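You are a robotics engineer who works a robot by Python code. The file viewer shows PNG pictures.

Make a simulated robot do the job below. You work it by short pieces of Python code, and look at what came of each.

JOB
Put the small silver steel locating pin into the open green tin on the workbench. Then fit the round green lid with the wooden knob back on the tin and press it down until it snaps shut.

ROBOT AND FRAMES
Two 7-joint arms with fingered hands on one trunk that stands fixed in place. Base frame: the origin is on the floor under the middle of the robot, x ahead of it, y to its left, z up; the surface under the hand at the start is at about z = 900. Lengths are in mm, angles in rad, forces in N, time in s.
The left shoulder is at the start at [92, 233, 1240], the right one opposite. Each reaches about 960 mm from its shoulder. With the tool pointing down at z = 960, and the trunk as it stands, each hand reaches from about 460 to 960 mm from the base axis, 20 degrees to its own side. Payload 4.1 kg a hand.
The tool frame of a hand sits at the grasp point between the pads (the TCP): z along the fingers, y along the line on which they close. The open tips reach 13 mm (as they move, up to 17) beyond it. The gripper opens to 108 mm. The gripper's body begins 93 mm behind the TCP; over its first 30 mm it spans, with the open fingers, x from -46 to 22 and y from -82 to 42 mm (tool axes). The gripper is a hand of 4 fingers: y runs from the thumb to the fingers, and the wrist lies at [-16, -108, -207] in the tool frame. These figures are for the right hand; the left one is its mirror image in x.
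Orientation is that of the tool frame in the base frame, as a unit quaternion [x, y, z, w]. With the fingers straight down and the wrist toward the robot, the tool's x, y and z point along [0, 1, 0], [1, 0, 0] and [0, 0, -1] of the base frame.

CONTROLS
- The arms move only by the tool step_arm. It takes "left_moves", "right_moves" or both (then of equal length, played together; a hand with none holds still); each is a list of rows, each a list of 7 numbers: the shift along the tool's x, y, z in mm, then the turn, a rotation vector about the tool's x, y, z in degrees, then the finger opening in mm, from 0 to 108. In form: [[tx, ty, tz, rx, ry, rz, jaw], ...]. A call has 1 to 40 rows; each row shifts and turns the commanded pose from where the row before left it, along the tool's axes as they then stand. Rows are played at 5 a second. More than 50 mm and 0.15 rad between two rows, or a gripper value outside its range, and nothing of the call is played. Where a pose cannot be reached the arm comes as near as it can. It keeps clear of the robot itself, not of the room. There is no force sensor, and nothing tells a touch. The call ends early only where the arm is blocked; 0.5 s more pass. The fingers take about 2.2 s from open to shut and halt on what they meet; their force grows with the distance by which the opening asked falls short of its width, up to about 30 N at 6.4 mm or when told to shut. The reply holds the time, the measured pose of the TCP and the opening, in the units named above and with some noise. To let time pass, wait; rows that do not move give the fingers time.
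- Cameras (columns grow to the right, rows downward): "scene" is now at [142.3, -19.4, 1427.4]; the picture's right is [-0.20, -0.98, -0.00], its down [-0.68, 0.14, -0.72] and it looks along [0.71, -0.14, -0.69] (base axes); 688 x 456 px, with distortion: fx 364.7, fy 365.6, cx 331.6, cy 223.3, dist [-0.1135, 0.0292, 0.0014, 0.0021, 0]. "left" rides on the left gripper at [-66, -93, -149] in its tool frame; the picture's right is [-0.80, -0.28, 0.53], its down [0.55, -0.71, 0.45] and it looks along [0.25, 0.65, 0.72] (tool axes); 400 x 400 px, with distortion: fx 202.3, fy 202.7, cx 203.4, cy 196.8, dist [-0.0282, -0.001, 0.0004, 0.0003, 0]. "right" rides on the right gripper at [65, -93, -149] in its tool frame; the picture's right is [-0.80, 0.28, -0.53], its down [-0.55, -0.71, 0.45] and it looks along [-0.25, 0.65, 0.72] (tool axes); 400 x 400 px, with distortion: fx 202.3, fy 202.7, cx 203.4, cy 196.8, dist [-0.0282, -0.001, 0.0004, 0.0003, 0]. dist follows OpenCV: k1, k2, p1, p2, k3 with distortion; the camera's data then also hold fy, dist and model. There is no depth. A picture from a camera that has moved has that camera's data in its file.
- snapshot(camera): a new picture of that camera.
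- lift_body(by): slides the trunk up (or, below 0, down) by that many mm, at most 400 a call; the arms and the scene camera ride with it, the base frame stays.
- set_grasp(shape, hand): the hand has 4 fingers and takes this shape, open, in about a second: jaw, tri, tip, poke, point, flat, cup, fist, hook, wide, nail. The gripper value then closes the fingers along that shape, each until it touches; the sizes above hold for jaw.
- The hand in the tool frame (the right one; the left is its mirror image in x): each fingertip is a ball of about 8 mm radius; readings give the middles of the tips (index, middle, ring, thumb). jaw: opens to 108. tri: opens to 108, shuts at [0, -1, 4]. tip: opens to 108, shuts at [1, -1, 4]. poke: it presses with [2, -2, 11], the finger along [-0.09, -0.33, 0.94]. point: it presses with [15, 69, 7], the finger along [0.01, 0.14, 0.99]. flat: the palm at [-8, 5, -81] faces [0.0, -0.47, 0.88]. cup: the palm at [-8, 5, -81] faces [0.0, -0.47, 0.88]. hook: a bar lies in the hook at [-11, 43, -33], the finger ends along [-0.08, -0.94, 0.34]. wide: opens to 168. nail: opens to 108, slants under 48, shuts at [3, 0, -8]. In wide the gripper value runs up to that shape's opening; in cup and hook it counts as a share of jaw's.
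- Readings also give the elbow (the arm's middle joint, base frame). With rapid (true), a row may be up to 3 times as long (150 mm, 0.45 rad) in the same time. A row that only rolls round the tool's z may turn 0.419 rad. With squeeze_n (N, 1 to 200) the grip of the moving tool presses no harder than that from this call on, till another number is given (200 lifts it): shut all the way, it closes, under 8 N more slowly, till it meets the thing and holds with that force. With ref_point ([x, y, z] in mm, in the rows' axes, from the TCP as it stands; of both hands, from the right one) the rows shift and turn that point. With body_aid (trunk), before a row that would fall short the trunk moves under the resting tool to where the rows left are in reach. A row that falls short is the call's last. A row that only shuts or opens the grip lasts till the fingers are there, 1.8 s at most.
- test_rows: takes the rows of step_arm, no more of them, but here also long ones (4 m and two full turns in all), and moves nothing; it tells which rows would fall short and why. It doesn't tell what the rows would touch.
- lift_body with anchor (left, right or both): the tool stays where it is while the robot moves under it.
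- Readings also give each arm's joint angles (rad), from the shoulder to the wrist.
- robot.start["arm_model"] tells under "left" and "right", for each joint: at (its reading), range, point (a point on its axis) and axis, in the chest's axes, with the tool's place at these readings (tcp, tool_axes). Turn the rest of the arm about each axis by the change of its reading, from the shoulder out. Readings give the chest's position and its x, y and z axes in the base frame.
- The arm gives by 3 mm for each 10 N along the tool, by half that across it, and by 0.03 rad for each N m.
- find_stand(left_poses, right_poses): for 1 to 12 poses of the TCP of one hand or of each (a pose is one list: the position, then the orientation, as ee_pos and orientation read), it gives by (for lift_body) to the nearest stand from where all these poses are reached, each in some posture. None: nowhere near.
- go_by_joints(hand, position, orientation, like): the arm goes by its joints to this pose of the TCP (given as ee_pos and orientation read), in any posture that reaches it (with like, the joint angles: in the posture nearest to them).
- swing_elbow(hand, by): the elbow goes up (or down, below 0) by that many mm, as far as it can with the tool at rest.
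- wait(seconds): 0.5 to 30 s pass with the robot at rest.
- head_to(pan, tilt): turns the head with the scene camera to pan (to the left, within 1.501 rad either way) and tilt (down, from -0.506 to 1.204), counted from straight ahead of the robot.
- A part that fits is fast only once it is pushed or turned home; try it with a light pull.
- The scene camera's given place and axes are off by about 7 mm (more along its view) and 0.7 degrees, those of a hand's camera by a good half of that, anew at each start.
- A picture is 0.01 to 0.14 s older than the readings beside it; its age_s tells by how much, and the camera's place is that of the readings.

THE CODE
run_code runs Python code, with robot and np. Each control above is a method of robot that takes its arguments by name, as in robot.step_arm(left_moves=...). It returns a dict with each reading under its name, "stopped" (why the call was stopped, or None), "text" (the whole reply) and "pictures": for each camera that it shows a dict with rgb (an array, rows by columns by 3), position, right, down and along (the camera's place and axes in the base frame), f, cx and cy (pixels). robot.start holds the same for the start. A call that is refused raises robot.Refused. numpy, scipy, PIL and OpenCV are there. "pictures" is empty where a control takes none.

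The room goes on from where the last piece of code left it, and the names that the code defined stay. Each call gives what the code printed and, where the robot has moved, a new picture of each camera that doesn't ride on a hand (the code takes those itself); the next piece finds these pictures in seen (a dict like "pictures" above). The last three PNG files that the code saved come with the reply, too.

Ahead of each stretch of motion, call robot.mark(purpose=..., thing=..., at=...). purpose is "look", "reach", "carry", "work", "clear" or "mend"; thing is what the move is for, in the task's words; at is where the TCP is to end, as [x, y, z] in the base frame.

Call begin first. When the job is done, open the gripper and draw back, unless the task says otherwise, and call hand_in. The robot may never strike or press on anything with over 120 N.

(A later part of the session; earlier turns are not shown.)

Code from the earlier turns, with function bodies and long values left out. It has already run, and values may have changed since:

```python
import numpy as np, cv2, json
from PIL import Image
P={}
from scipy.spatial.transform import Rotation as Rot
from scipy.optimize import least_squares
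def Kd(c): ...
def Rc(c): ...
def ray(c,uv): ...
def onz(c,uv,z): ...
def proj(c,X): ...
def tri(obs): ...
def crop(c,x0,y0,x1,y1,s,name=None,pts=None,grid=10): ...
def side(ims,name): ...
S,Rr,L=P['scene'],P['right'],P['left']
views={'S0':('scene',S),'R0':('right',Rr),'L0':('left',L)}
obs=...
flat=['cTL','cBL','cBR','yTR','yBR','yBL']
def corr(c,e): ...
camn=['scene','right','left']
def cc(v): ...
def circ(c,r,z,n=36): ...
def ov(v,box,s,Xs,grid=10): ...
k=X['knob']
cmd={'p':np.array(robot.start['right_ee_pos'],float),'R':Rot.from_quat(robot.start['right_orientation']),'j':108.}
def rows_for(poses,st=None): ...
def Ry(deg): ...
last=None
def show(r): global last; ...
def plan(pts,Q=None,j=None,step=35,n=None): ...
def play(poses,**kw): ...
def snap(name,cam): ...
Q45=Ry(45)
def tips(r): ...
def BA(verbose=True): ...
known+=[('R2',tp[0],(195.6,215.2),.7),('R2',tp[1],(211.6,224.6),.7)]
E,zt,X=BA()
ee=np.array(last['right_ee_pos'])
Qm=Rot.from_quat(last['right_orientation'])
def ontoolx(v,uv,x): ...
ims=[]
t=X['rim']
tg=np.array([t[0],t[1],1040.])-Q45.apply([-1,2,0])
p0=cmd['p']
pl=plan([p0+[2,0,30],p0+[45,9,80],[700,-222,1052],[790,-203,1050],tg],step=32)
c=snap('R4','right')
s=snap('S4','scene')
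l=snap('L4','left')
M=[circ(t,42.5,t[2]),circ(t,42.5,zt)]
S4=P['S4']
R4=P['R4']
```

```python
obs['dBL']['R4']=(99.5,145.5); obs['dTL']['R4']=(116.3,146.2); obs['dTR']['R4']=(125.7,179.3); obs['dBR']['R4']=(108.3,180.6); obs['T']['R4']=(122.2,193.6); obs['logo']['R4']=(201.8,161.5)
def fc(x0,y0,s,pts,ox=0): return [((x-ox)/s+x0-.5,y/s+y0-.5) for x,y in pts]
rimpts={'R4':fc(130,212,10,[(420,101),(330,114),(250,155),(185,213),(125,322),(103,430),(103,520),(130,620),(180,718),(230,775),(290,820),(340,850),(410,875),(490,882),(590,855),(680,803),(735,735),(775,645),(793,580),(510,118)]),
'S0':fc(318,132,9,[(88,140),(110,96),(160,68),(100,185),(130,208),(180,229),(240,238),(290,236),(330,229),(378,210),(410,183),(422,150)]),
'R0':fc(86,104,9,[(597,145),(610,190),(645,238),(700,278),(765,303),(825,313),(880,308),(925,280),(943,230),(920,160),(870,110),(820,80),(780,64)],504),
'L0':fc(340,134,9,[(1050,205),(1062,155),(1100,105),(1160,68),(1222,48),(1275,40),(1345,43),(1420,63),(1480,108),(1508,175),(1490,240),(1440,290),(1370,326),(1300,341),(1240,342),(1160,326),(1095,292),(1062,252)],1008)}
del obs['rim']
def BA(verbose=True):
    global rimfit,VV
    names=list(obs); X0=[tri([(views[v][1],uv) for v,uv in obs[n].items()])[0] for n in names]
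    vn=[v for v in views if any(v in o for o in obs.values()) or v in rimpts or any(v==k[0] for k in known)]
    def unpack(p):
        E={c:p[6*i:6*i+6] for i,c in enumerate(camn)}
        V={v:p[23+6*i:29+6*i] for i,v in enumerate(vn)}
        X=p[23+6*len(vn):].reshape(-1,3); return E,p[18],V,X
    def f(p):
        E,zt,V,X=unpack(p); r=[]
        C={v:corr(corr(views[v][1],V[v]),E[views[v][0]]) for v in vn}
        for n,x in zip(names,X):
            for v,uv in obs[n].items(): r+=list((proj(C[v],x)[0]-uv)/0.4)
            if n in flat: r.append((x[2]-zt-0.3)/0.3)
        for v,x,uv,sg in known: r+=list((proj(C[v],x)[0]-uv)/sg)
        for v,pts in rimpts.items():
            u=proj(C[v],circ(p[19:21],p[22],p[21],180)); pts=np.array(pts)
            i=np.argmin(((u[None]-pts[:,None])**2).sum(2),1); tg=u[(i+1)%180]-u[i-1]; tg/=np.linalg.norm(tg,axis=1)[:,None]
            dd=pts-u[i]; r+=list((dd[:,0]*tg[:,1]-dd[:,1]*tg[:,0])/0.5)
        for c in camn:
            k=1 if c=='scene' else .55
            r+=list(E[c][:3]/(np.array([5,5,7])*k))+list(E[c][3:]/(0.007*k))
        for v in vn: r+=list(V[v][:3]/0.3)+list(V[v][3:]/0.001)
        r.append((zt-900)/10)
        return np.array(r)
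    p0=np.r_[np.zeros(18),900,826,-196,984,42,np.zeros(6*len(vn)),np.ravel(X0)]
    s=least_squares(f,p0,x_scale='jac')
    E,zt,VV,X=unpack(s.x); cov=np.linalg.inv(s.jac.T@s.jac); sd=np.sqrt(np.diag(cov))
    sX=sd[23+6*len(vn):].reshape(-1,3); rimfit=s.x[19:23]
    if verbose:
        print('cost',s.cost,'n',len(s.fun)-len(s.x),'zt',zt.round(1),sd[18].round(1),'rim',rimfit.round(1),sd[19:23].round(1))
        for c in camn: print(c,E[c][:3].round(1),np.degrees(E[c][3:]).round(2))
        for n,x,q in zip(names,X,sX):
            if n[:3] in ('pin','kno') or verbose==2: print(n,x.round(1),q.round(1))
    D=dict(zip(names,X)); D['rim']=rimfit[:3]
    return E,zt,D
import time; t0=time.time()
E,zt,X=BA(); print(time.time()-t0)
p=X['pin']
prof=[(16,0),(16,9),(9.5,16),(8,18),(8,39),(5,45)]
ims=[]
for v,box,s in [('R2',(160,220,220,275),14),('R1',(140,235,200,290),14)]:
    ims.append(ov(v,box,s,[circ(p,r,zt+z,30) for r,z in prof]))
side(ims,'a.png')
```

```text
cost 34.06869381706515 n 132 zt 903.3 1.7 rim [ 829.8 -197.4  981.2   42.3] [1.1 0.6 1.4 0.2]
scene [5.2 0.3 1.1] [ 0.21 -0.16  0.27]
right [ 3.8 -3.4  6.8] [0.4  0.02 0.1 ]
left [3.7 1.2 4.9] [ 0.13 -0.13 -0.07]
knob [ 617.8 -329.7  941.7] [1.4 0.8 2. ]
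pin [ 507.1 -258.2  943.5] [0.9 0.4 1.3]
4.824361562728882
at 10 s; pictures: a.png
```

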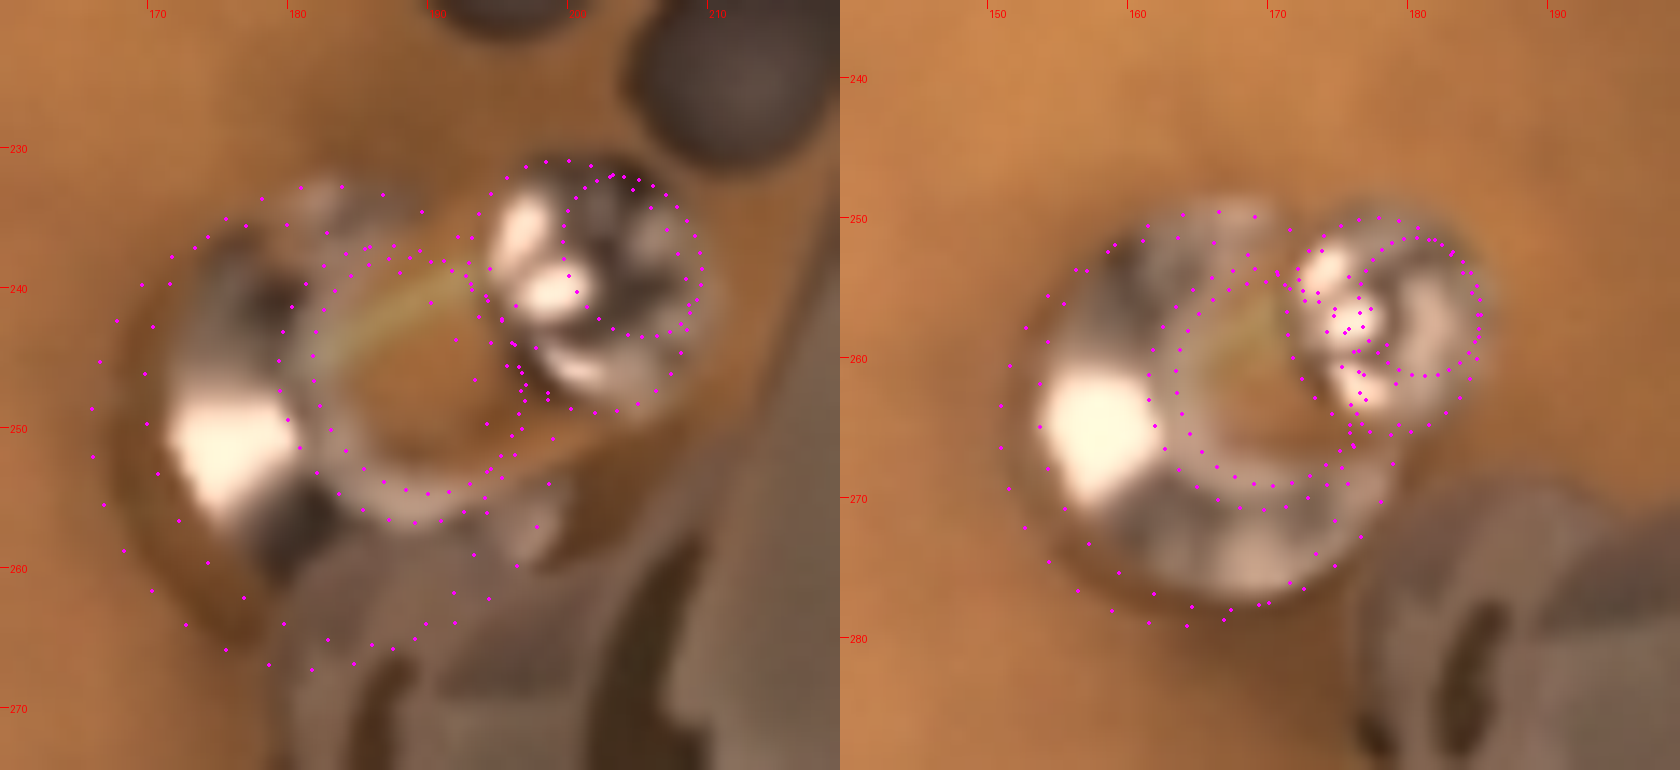

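```python
a=onz(cc('S4'),(395.6,218.5),X['pin'][2]); print(a)
robot.mark(purpose='mend',thing='small silver steel locating pin',at=[round(a[0]),round(a[1]),929])
off=np.array(last['right_ee_pos'])-cmd['p']
tg=np.array([a[0],a[1],985.])-np.array([-2.5,2,2])
pl=plan([[720,-222,1035],tg+[10,3,18],tg],j=44,step=35)
print(len(pl))
r=play(pl)
c=snap('R5','right'); s=snap('S5','scene')
views['R5']=('right',c);views['S5']=('scene',s)
M=[circ(a,r_,zt+z,30) for r_,z in prof]+[tips(last)]
side([ov('R5',(140,195,225,295),9,M),ov('S5',(365,175,465,255),8,M)],'a.png')
Image.fromarray(c['rgb']).resize((1000,1000),Image.BICUBIC).save('r.png')
```

```text
[ 622.024 -249.074  943.494]
9
{'stopped': None, 'clock': 12.6, 'right_ee_pos': [623.9, -249.8, 984.5], 'right_orientation': [0.383, 0.924, -0.002, 0.0], 'right_grip_width': 36.6, 'right_fingertips': [[10.5, 28.9, 3.8], [-10.4, 28.0, 4.0], [-26.8, -7.1, -60.1], [-1.9, -28.2, 3.4]], 'right_joint angles': [0.766, 1.141, -0.679, 2.068, 1.265, -1.112, 0.201], 'right_elbow': [289.3, -549.7, 1133.7], 'chest position': [4.1, -0.8, 1215.4]}
err [-0.6  1.3  1.5] [-0.21  0.09 -0.03]
at 13 s; pictures: scene, a.png, r.png
```

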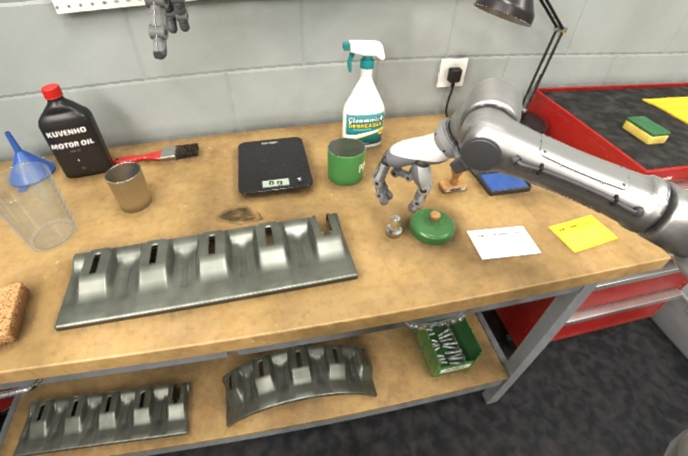

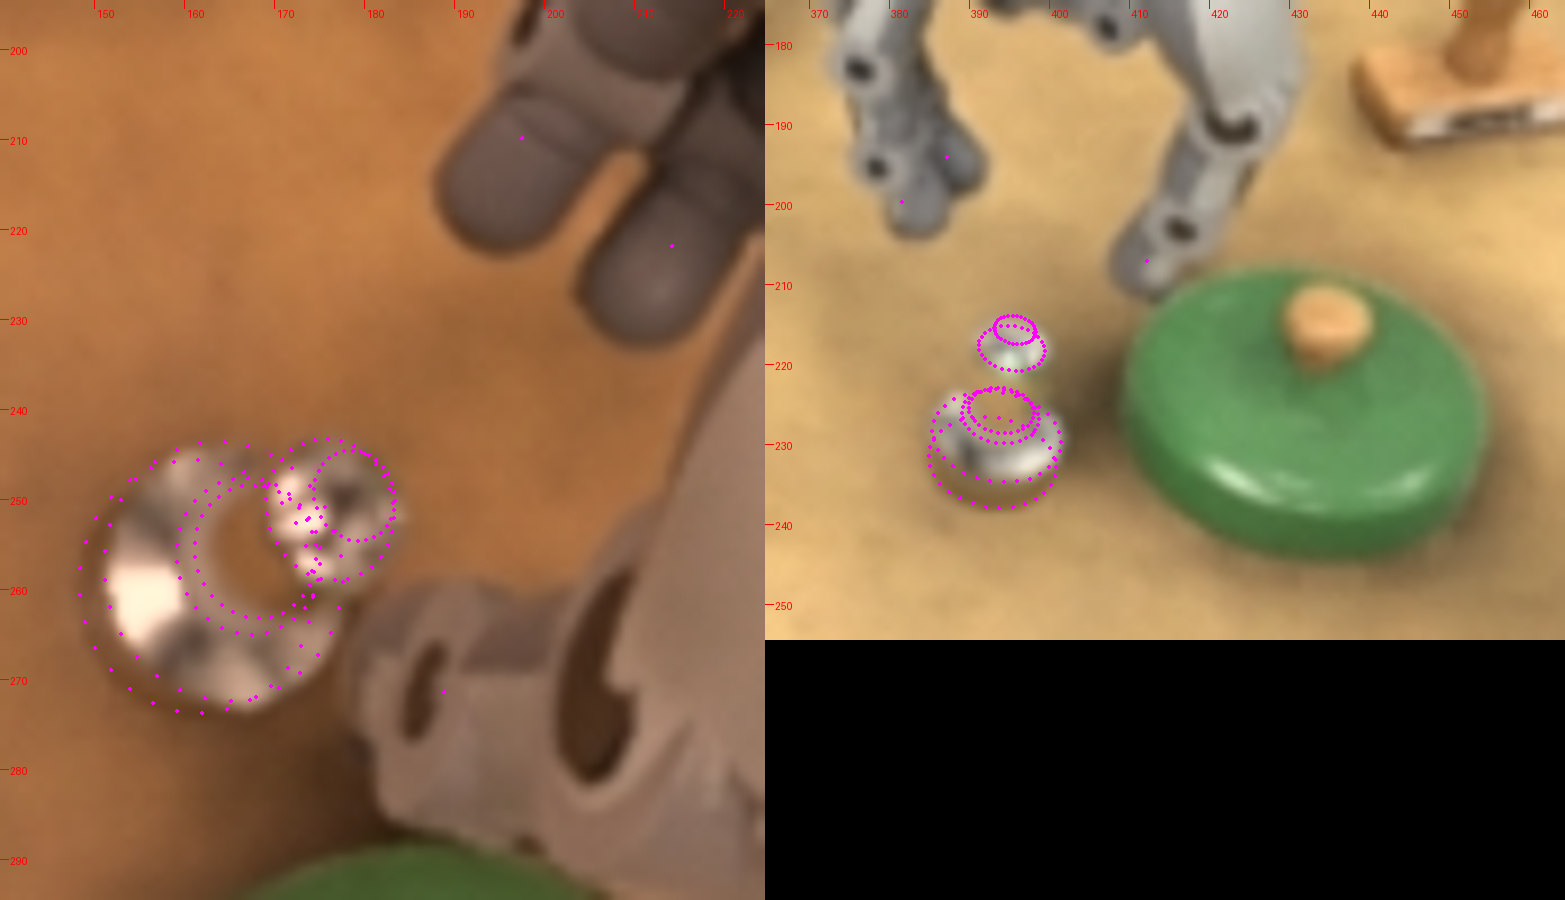

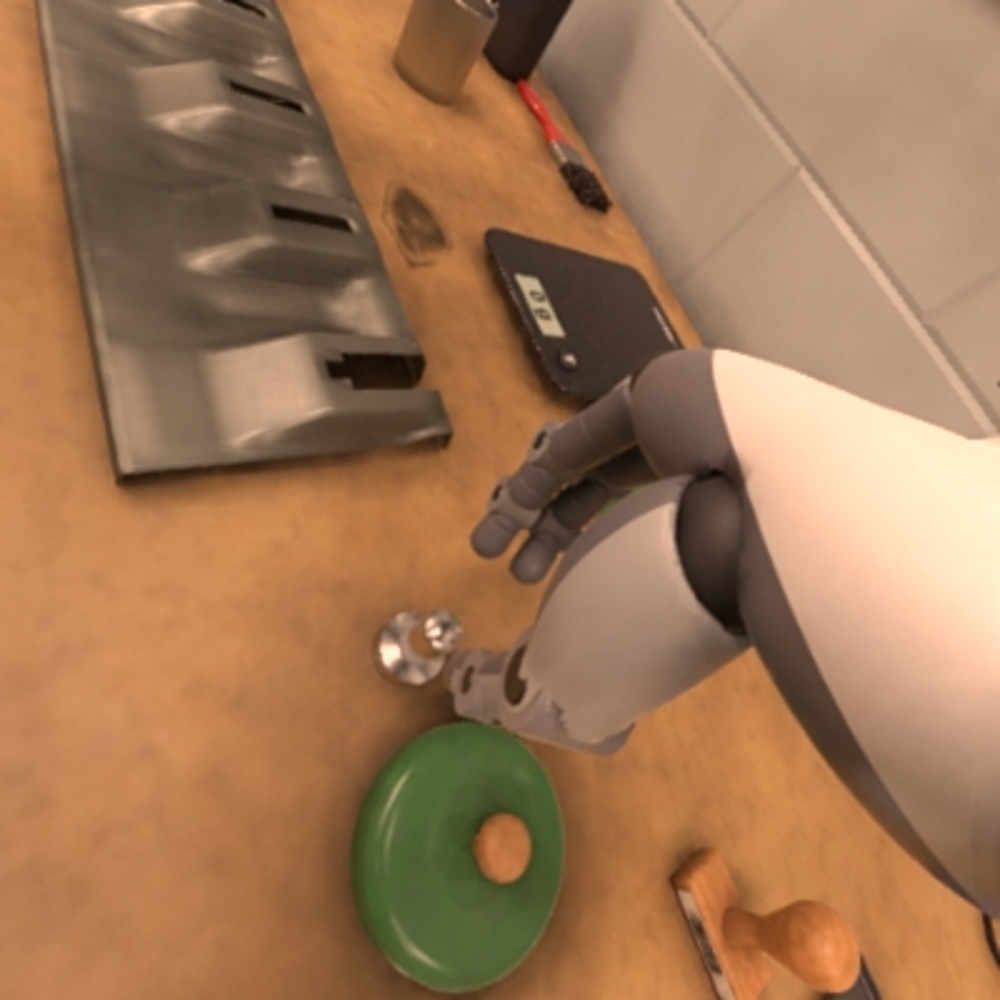

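```python
c=snap('R5','right'); s=snap('S5','scene'); r=robot.snapshot(camera='right'); show(r)
views['R5']=('right',c);views['S5']=('scene',s)
M=[circ(a,r_,zt+z,30) for r_,z in prof]+[tips(last)]
side([ov('R5',(140,195,225,295),9,M),ov('S5',(365,175,465,255),8,M)],'a.png')
k=X['knob']
M=[circ(k,44.5,zt),circ(k,44.5,zt+15),circ(k,10,k[2],20)]
side([ov('R5',(130,280,240,400),9,M),ov('R5',(195,100,245,155),10,[np.array(list(X.values()))])],'b.png')
```

```text
{'stopped': None}
Traceback (most recent call last):
  File "code18", line 4, in <module>
    M=[circ(a,r_,zt+z,30) for r_,z in prof]+[tips(last)]
                                             ~~~~^^^^^^
  File "code9", line 4, in tips
    return np.array(r['right_ee_pos'])+Rot.from_quat(r['right_orientation']).apply(np.array(r['right_fingertips']))
                    ~^^^^^^^^^^^^^^^^
KeyError: 'right_ee_pos'
at 13 s; pictures: none, as the robot has not moved
```

```python
print(r.keys(), r['text'])
CAMOFF=np.array([65,-93,-149.])
def eefrom(c): # TCP position from the right camera's nominal place
    return np.array(c['position'])-cmd['R'].apply(CAMOFF)
print(eefrom(P['R5']),eefrom(P['R4']),eefrom(P['R3']),eefrom(P['R1']))
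M=[circ(a,r_,zt+z,30) for r_,z in prof]
side([ov('R5',(140,195,225,295),9,M),ov('S5',(365,175,465,255),8,M)],'a.png')
k=X['knob']
M=[circ(k,44.5,zt),circ(k,44.5,zt+15),circ(k,10,k[2],20)]
side([ov('R5',(130,280,240,400),9,M),ov('R5',(195,100,245,155),10,[np.array(list(X.values()))])],'b.png')
```

```text
dict_keys(['stopped', 'text', 'taken', 'pictures']) taken
[ 622.523 -250.701  982.8  ] [ 821.423 -194.201 1040.4  ] [ 507.723 -259.101  937.7  ] [ 504.123 -253.201  990.1  ]
at 13 s; pictures: a.png, b.png
```

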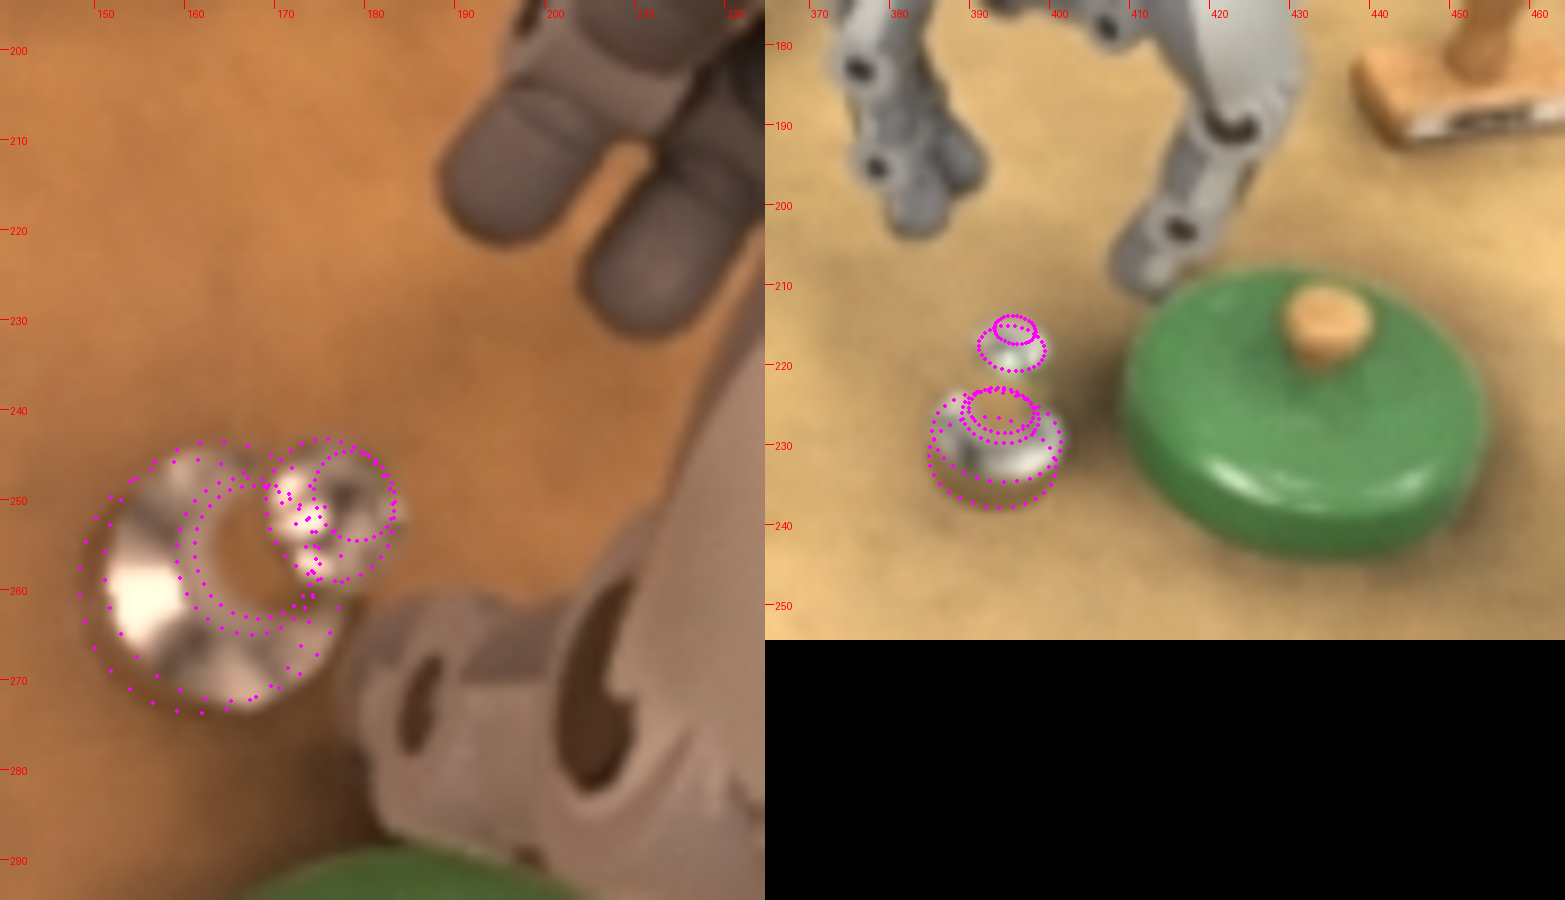

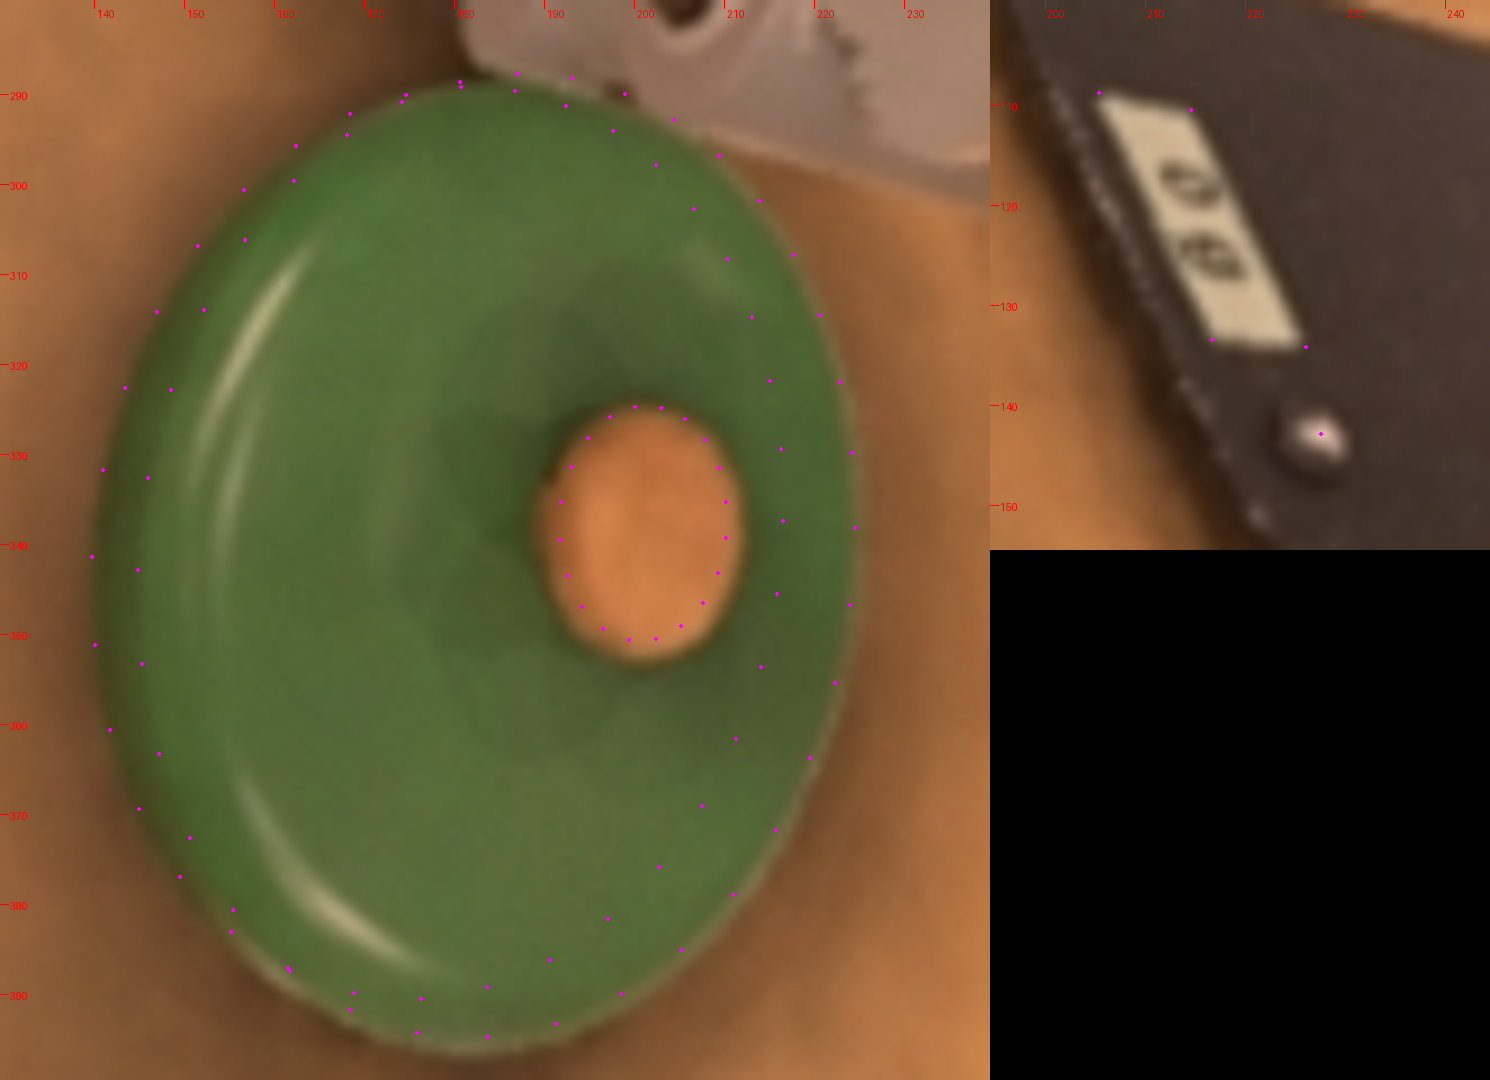

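```python
obs['pin2']={'S4':(395.6,218.5),'R5':(176.8,251.6),'S5':(395.6,217.9)}
obs['knob']['R5']=(200.8,338.6); obs['knob']['S4']=(435.1,215.5)
a=tri([(cc(v),uv) for v,uv in obs['pin2'].items()])[0]; print(a)
assert np.linalg.norm(a[:2]-[622,-249.3])<2.5
g=np.array([a[0]-1.0,a[1]-0.3,zt+27])-np.array([-1,1.5,1.7])
r=play(plan([g+[0,0,25],g],j=36,n=5))
c=snap('R6','right')
r=play([(g,Q45,0),(g,Q45,0),(g,Q45,0)],squeeze_n=30)
c2=snap('R7','right')
r=play([(g+[0,0,4],Q45,0),(g+[0,0,12],Q45,0),(g+[0,0,20],Q45,0)])
c3=snap('R8','right'); s=snap('S8','scene')
side([crop(P[n],160,205,230,280,8) for n in ['R6','R7','R8']],'a.png')
crop(s,365,175,465,255,10,'b.png')
```

```text
[ 622.49  -249.636  942.412]
{'stopped': None, 'clock': 13.9, 'right_ee_pos': [620.8, -250.8, 929.9], 'right_orientation': [0.383, 0.924, -0.003, -0.001], 'right_grip_width': 36.4, 'right_fingertips': [[10.2, 25.5, 3.7], [-10.1, 25.7, 3.7], [-26.8, -7.1, -60.1], [-2.0, -25.9, 2.9]], 'right_joint angles': [0.689, 1.101, -0.719, 2.039, 1.175, -1.047, 0.176], 'right_elbow': [279.1, -547.2, 1105.4], 'chest position': [4.0, -0.9, 1215.4]}
err [-1.7  0.6  1.3] [-0.27  0.24 -0.03]
{'stopped': None, 'clock': 16.2, 'right_ee_pos': [621.2, -250.0, 932.2], 'right_orientation': [0.383, 0.924, -0.001, 0.0], 'right_grip_width': 8.5, 'right_fingertips': [[7.9, 11.0, 5.6], [-10.5, 9.4, 4.0], [-26.8, -6.2, -70.0], [0.8, -13.2, 1.9]], 'right_joint angles': [0.689, 1.101, -0.717, 2.04, 1.173, -1.045, 0.178], 'right_elbow': [279.1, -547.2, 1105.4], 'chest position': [4.0, -0.8, 1215.4]}
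err [-1.3  1.4  3.6] [-0.11  0.04 -0.03]
{'stopped': None, 'clock': 17.3, 'right_ee_pos': [621.5, -249.7, 950.4], 'right_orientation': [0.384, 0.923, -0.001, 0.0], 'right_grip_width': 9.3, 'right_fingertips': [[8.0, 11.2, 5.7], [-13.4, 6.6, 2.3], [-26.8, -5.5, -70.4], [1.2, -11.9, 0.9]], 'right_joint angles': [0.717, 1.117, -0.702, 2.054, 1.206, -1.073, 0.188], 'right_elbow': [286.3, -548.5, 1111.7], 'chest position': [4.1, -0.9, 1215.3]}
err [-1.   1.7  1.8] [-0.11  0.04 -0.18]
at 17 s; pictures: scene, a.png, b.png
```

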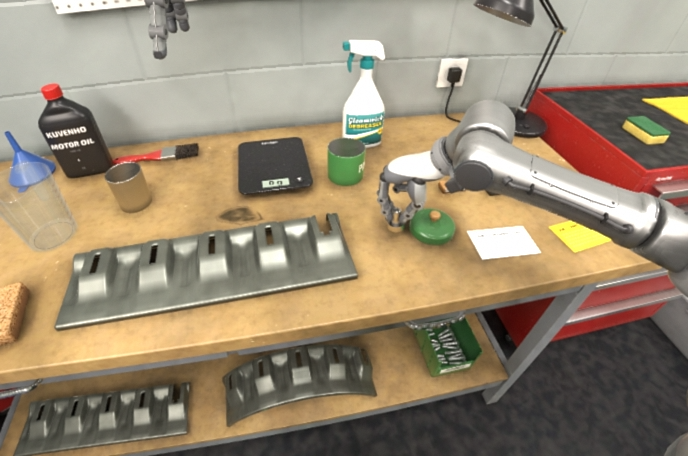

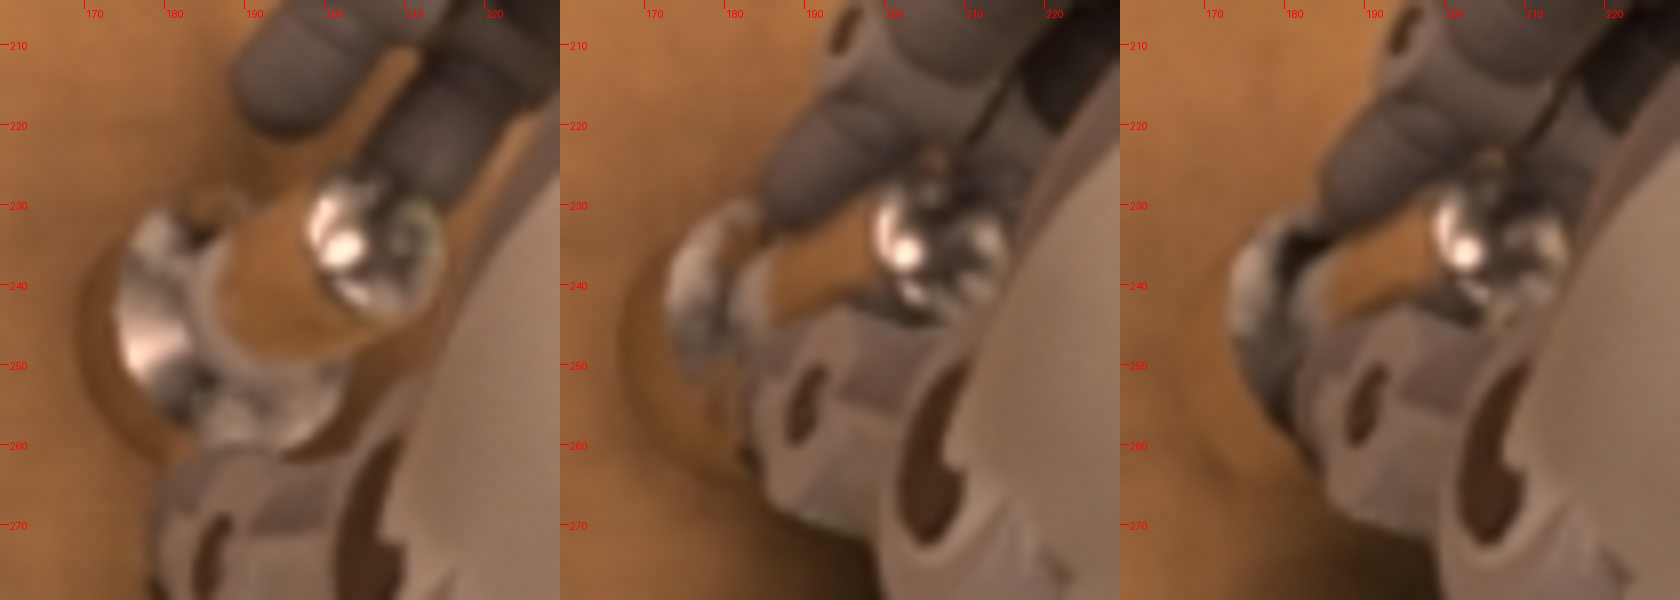

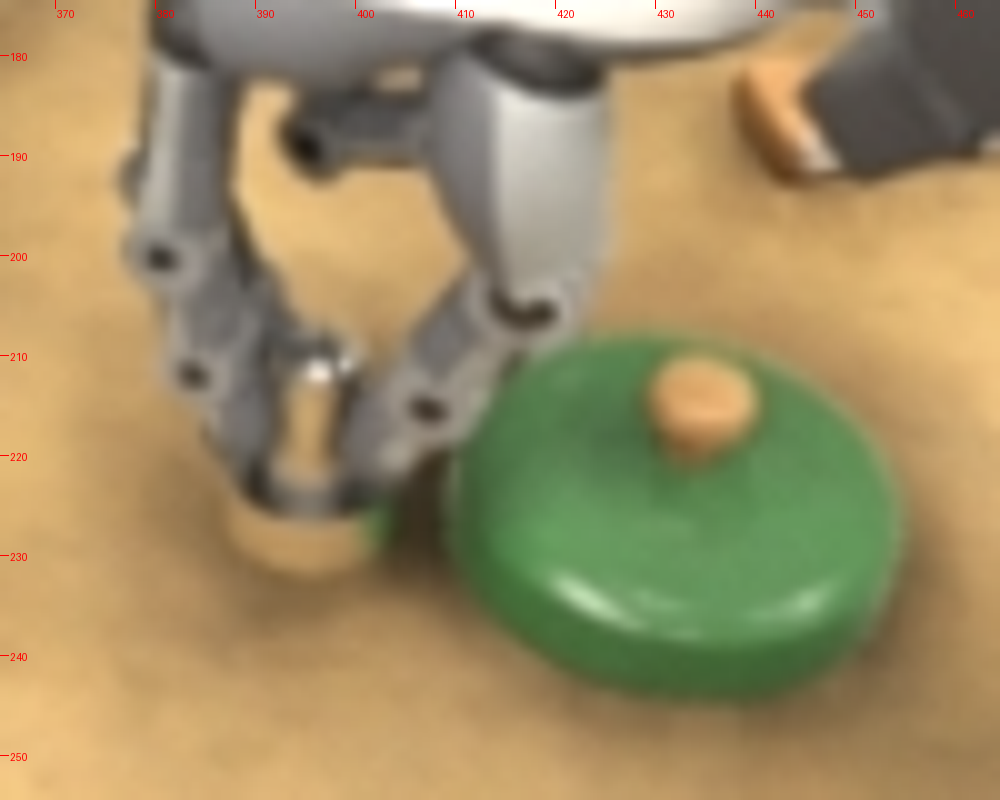

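```python
r=robot.wait(seconds=1.0); show(r)
c=snap('R9','right'); s=snap('S9','scene')
side([crop(P[n],160,205,230,280,8) for n in ['R8','R9']],'a.png')
side([crop(P[n],370,180,430,240,10) for n in ['S8','S9']],'b.png')
```

```text
{'stopped': None, 'clock': 18.3, 'right_ee_pos': [621.6, -249.8, 950.2], 'right_orientation': [0.382, 0.924, 0.0, -0.001], 'right_grip_width': 1.1, 'right_fingertips': [[12.7, 14.3, 6.1], [-11.0, -3.5, -0.6], [-26.8, -5.5, -70.4], [1.7, -6.1, 0.5]], 'right_joint angles': [0.717, 1.117, -0.703, 2.054, 1.206, -1.073, 0.188], 'right_elbow': [286.2, -544.0, 1113.4], 'chest position': [4.1, -0.9, 1215.4]}
err [-0.9  1.6  1.6] [0.04 0.11 0.08]
at 18 s; pictures: scene, a.png, b.png
```

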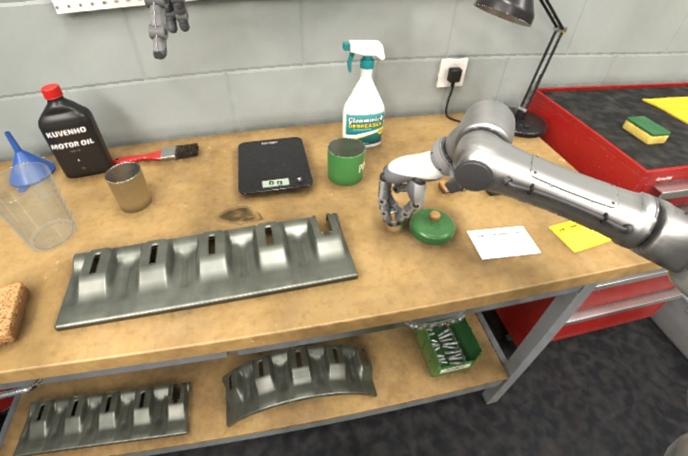

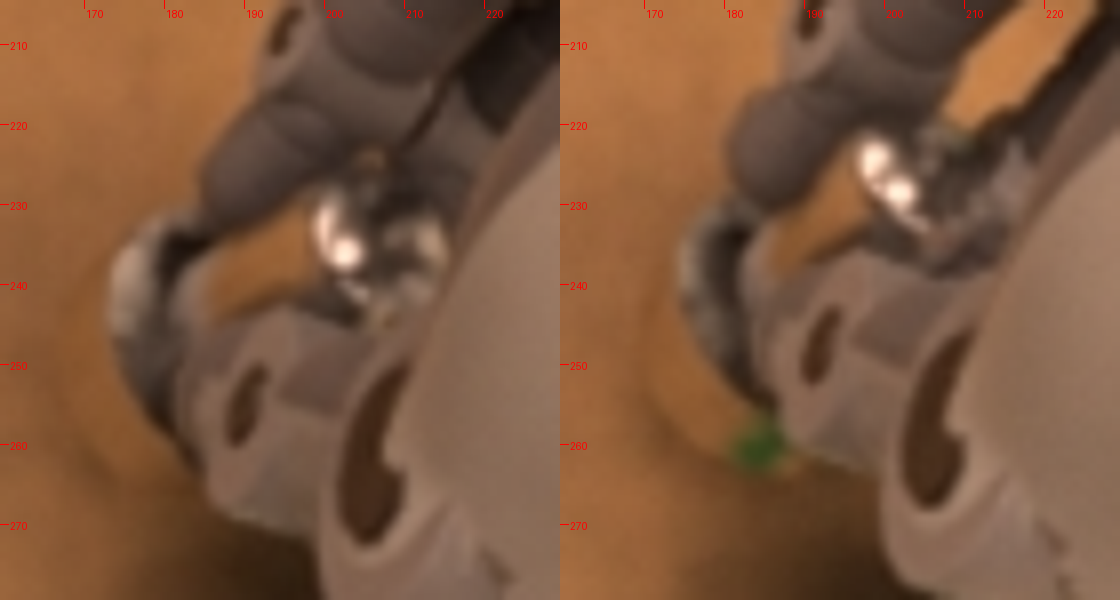

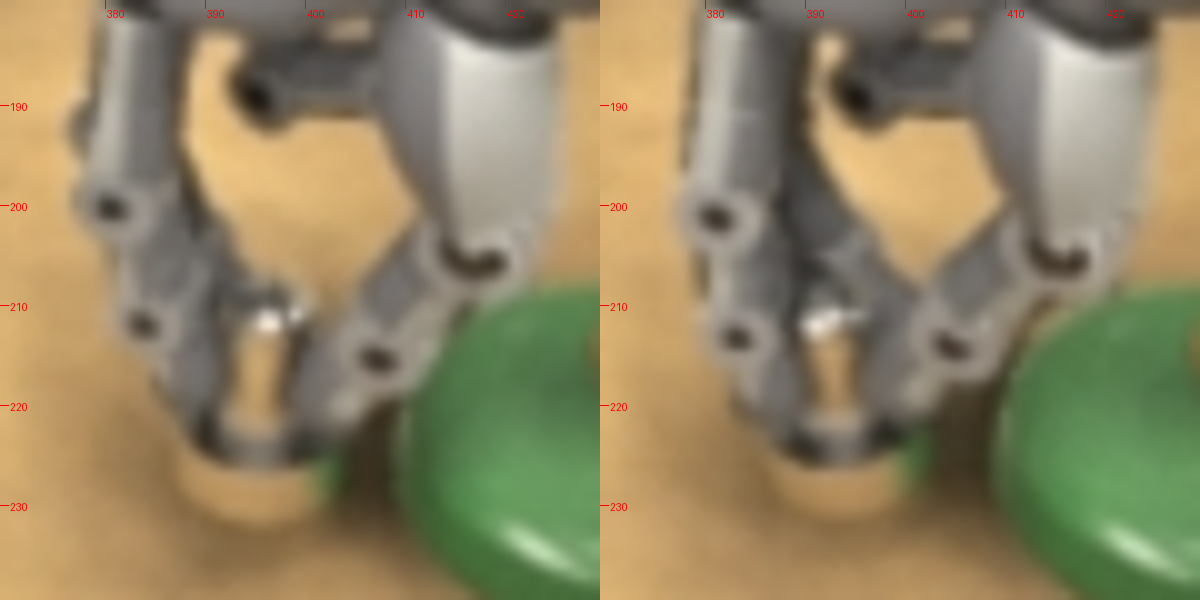

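```python
c=snap('R10','right'); s=snap('S10','scene')
side([crop(P[n],150,195,230,290,8) for n in ['R9','R10']],'a.png')
side([crop(P[n],360,180,430,250,10) for n in ['S9','S10']],'b.png')
```

```text
at 18 s; pictures: a.png, b.png
```

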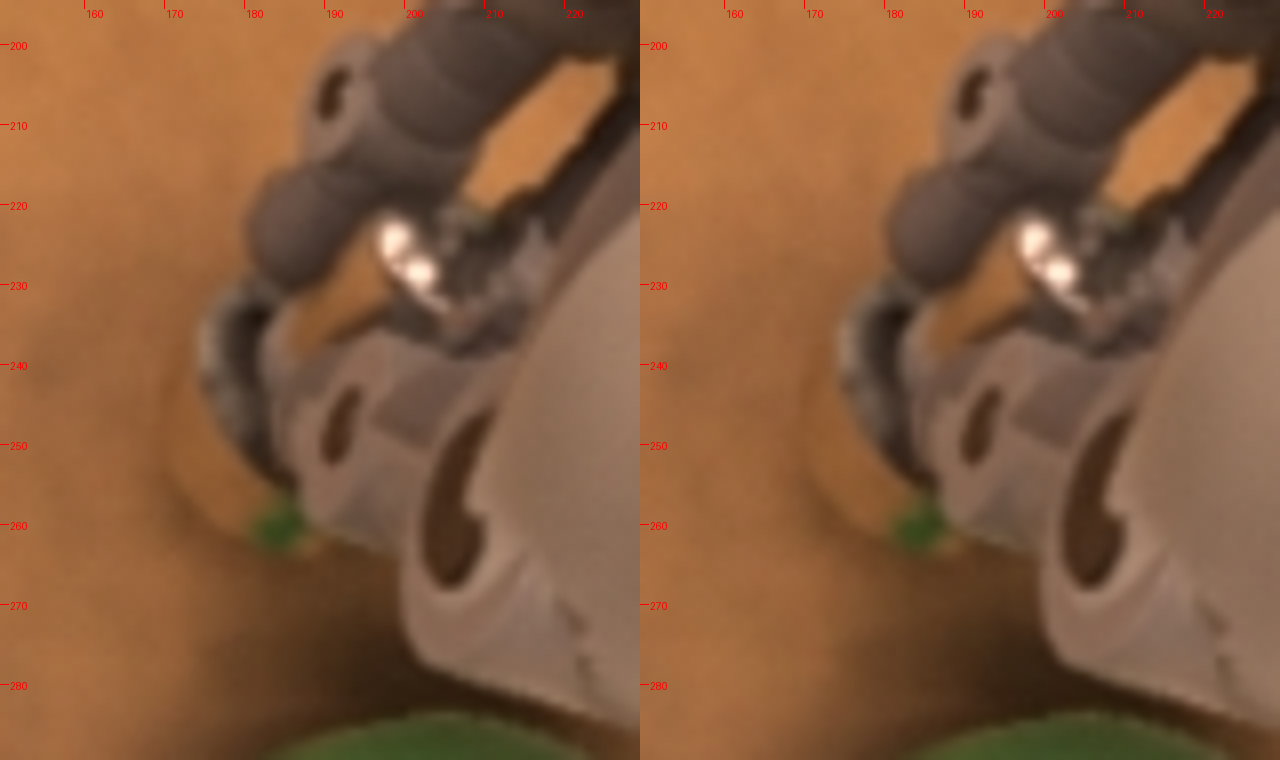

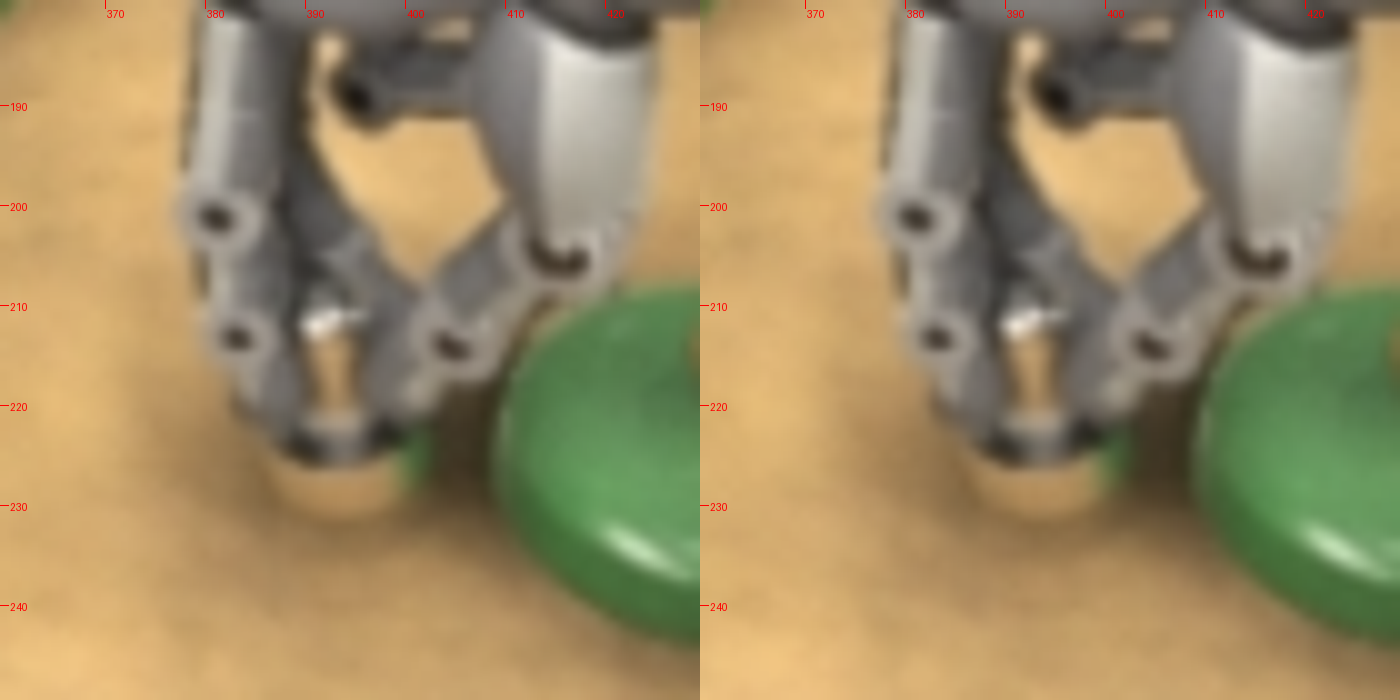

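```python
robot.mark(purpose='mend',thing='small silver steel locating pin',at=[621,-250,931])
r=play([(g+[0,0,8],Q45,0),(g+[0,0,1],Q45,0),(g+[0,0,1],Q45,34)])
c=snap('R11','right'); s=snap('S11','scene')
views['R11']=('right',c);views['S11']=('scene',s)
side([crop(c,150,195,235,290,8),crop(s,360,180,430,250,10)],'a.png')
```

```text
{'stopped': None, 'clock': 20.4, 'right_ee_pos': [621.9, -249.1, 930.7], 'right_orientation': [0.382, 0.924, 0.0, -0.001], 'right_grip_width': 44.6, 'right_fingertips': [[6.7, 23.2, 1.8], [-6.9, 38.4, 4.4], [-26.1, -7.7, -60.8], [-1.4, -25.0, 3.1]], 'right_joint angles': [0.691, 1.1, -0.717, 2.042, 1.173, -1.051, 0.182], 'right_elbow': [281.8, -545.5, 1106.9], 'chest position': [4.0, -0.8, 1215.4]}
err [-0.6  2.3  1.1] [0.04 0.11 0.08]
at 20 s; pictures: scene, a.png
```

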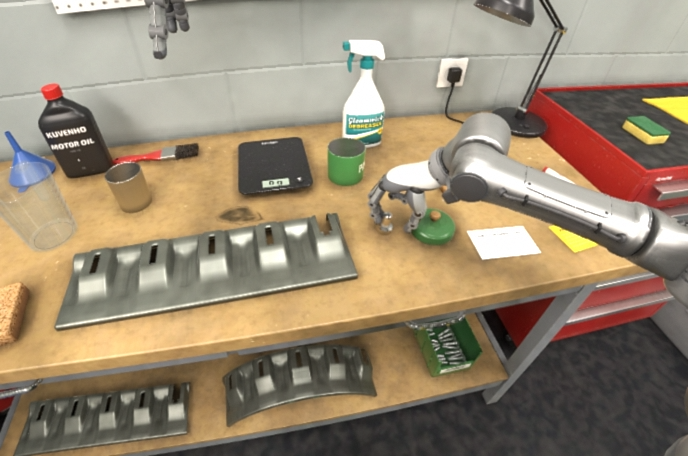

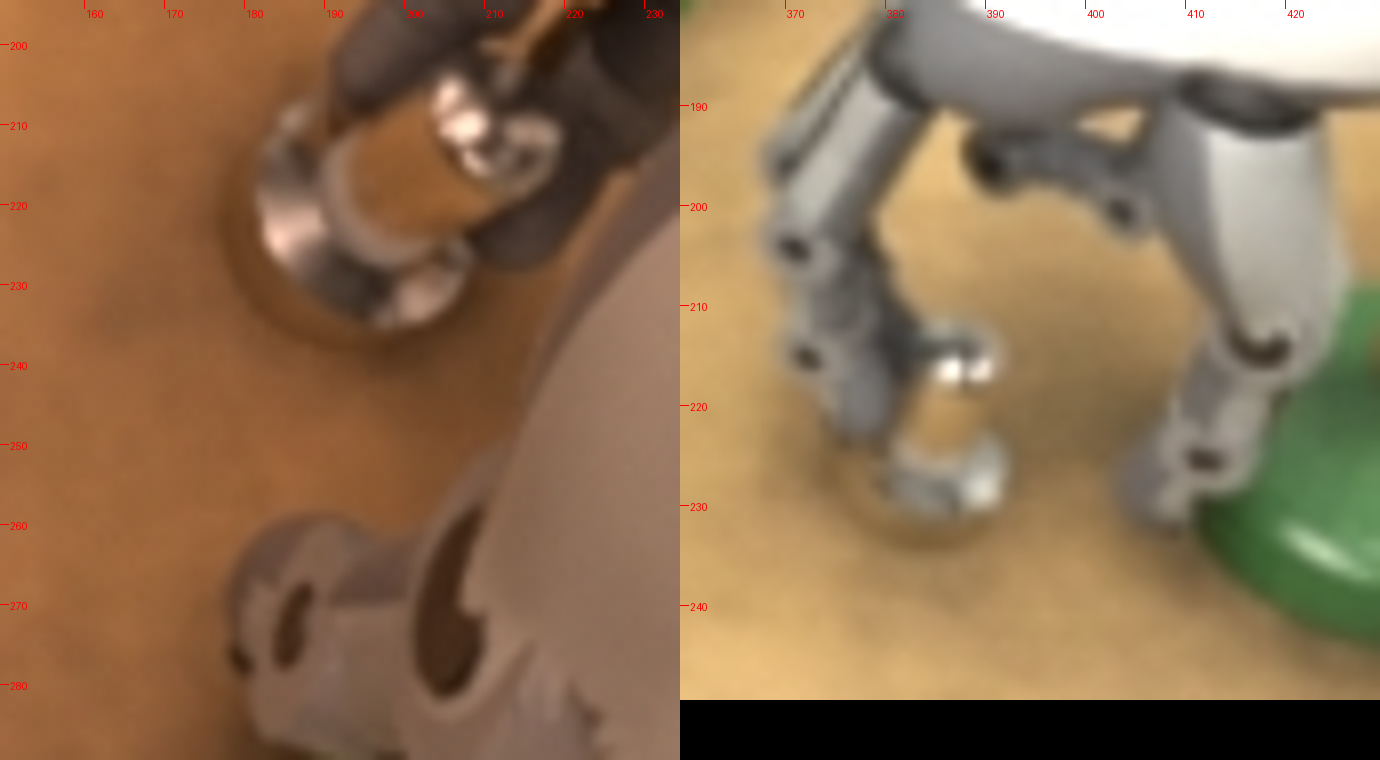

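```python
r=robot.wait(seconds=0.5); show(r)
c=snap('R11','right'); s=snap('S11','scene')
views['R11']=('right',c);views['S11']=('scene',s)
tp=tips(last)
side([ov('R11',(150,180,235,290),8,[tp]),ov('S11',(355,180,430,250),10,[tp])],'a.png')
```

```text
{'stopped': None, 'clock': 21.1, 'right_ee_pos': [621.7, -249.3, 930.6], 'right_orientation': [0.382, 0.924, 0.0, -0.001], 'right_grip_width': 35.2, 'right_fingertips': [[10.5, 24.3, 2.8], [-9.3, 24.9, 3.8], [-26.1, -7.7, -60.8], [-1.4, -25.0, 3.1]], 'right_joint angles': [0.691, 1.1, -0.717, 2.042, 1.173, -1.049, 0.182], 'right_elbow': [281.8, -545.5, 1106.9], 'chest position': [3.9, -0.8, 1215.4]}
err [-0.8  2.1  1. ] [0.04 0.11 0.08]
at 21 s; pictures: scene, a.png
```

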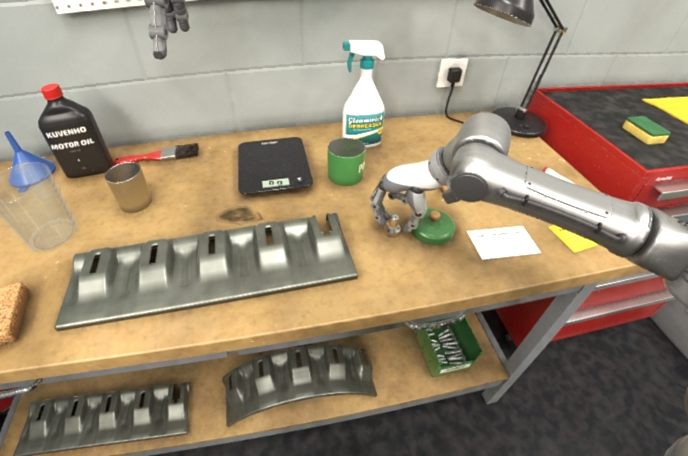

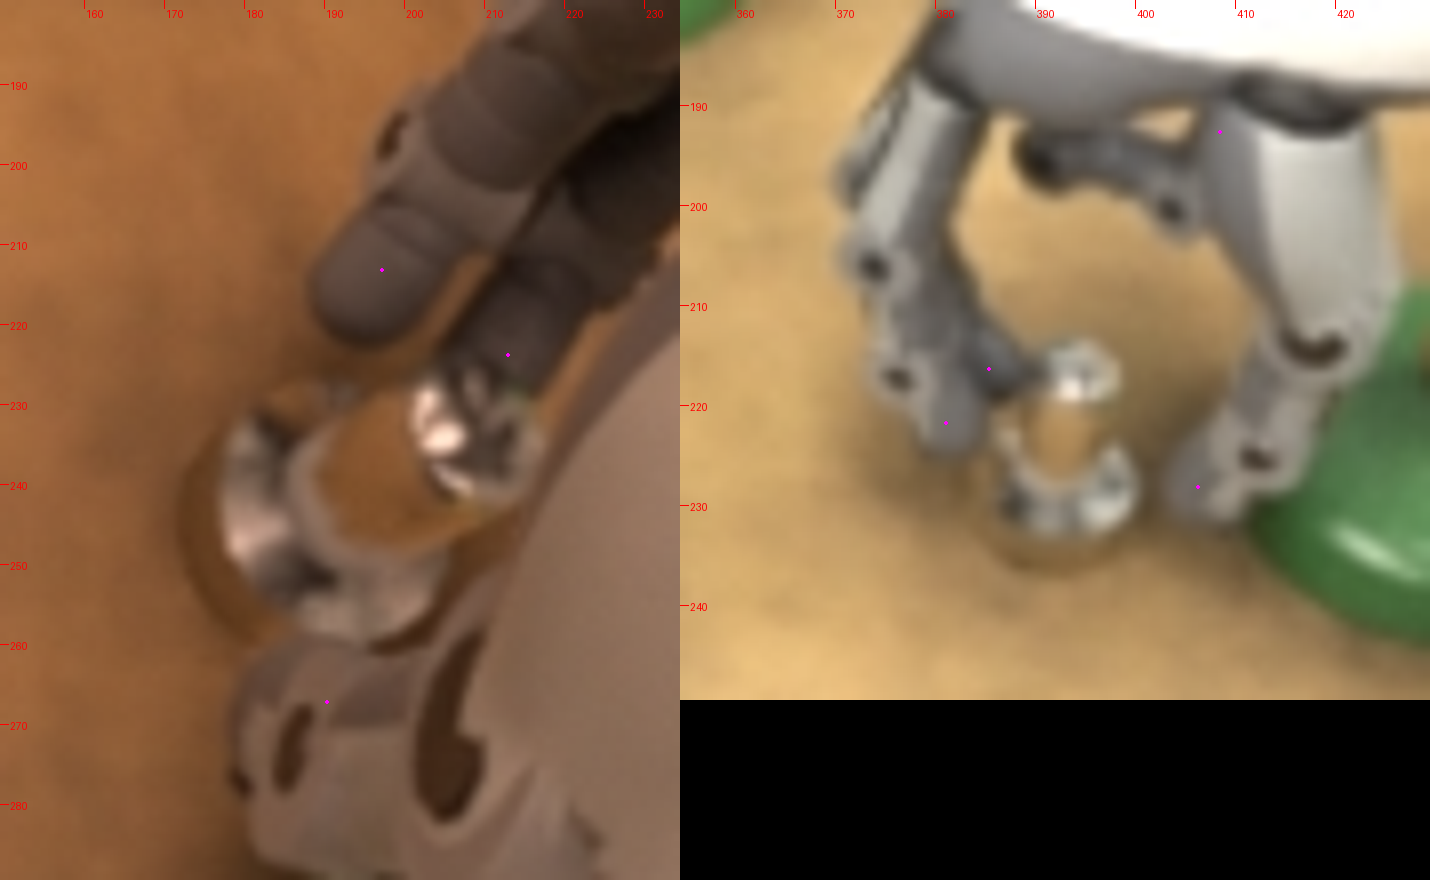

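```python
c=snap('R11','right'); s=snap('S11','scene')
views['R11']=('right',c);views['S11']=('scene',s)
a=onz(cc('R11'),(209.3,233.6),X['pin'][2]); print(a, onz(cc('S11'),(394.3,216.8),X['pin'][2]))
views['R6']=('right',P['R6']); print('before',onz(cc('R6'),(206.6,235.4),X['pin'][2]))
print(Q45.inv().apply(a-np.array(last['right_ee_pos'])))
M=[circ(a,r_,zt+z,24) for r_,z in prof]
side([ov('R11',(160,205,230,275),12,M),ov('S11',(370,200,420,245),14,M)],'a.png')
```

```text
[ 623.508 -248.496  943.494] [ 624.414 -247.725  943.494]
before [ 621.346 -250.67   943.494]
[ -0.71    1.847 -12.894]
at 21 s; pictures: a.png
```

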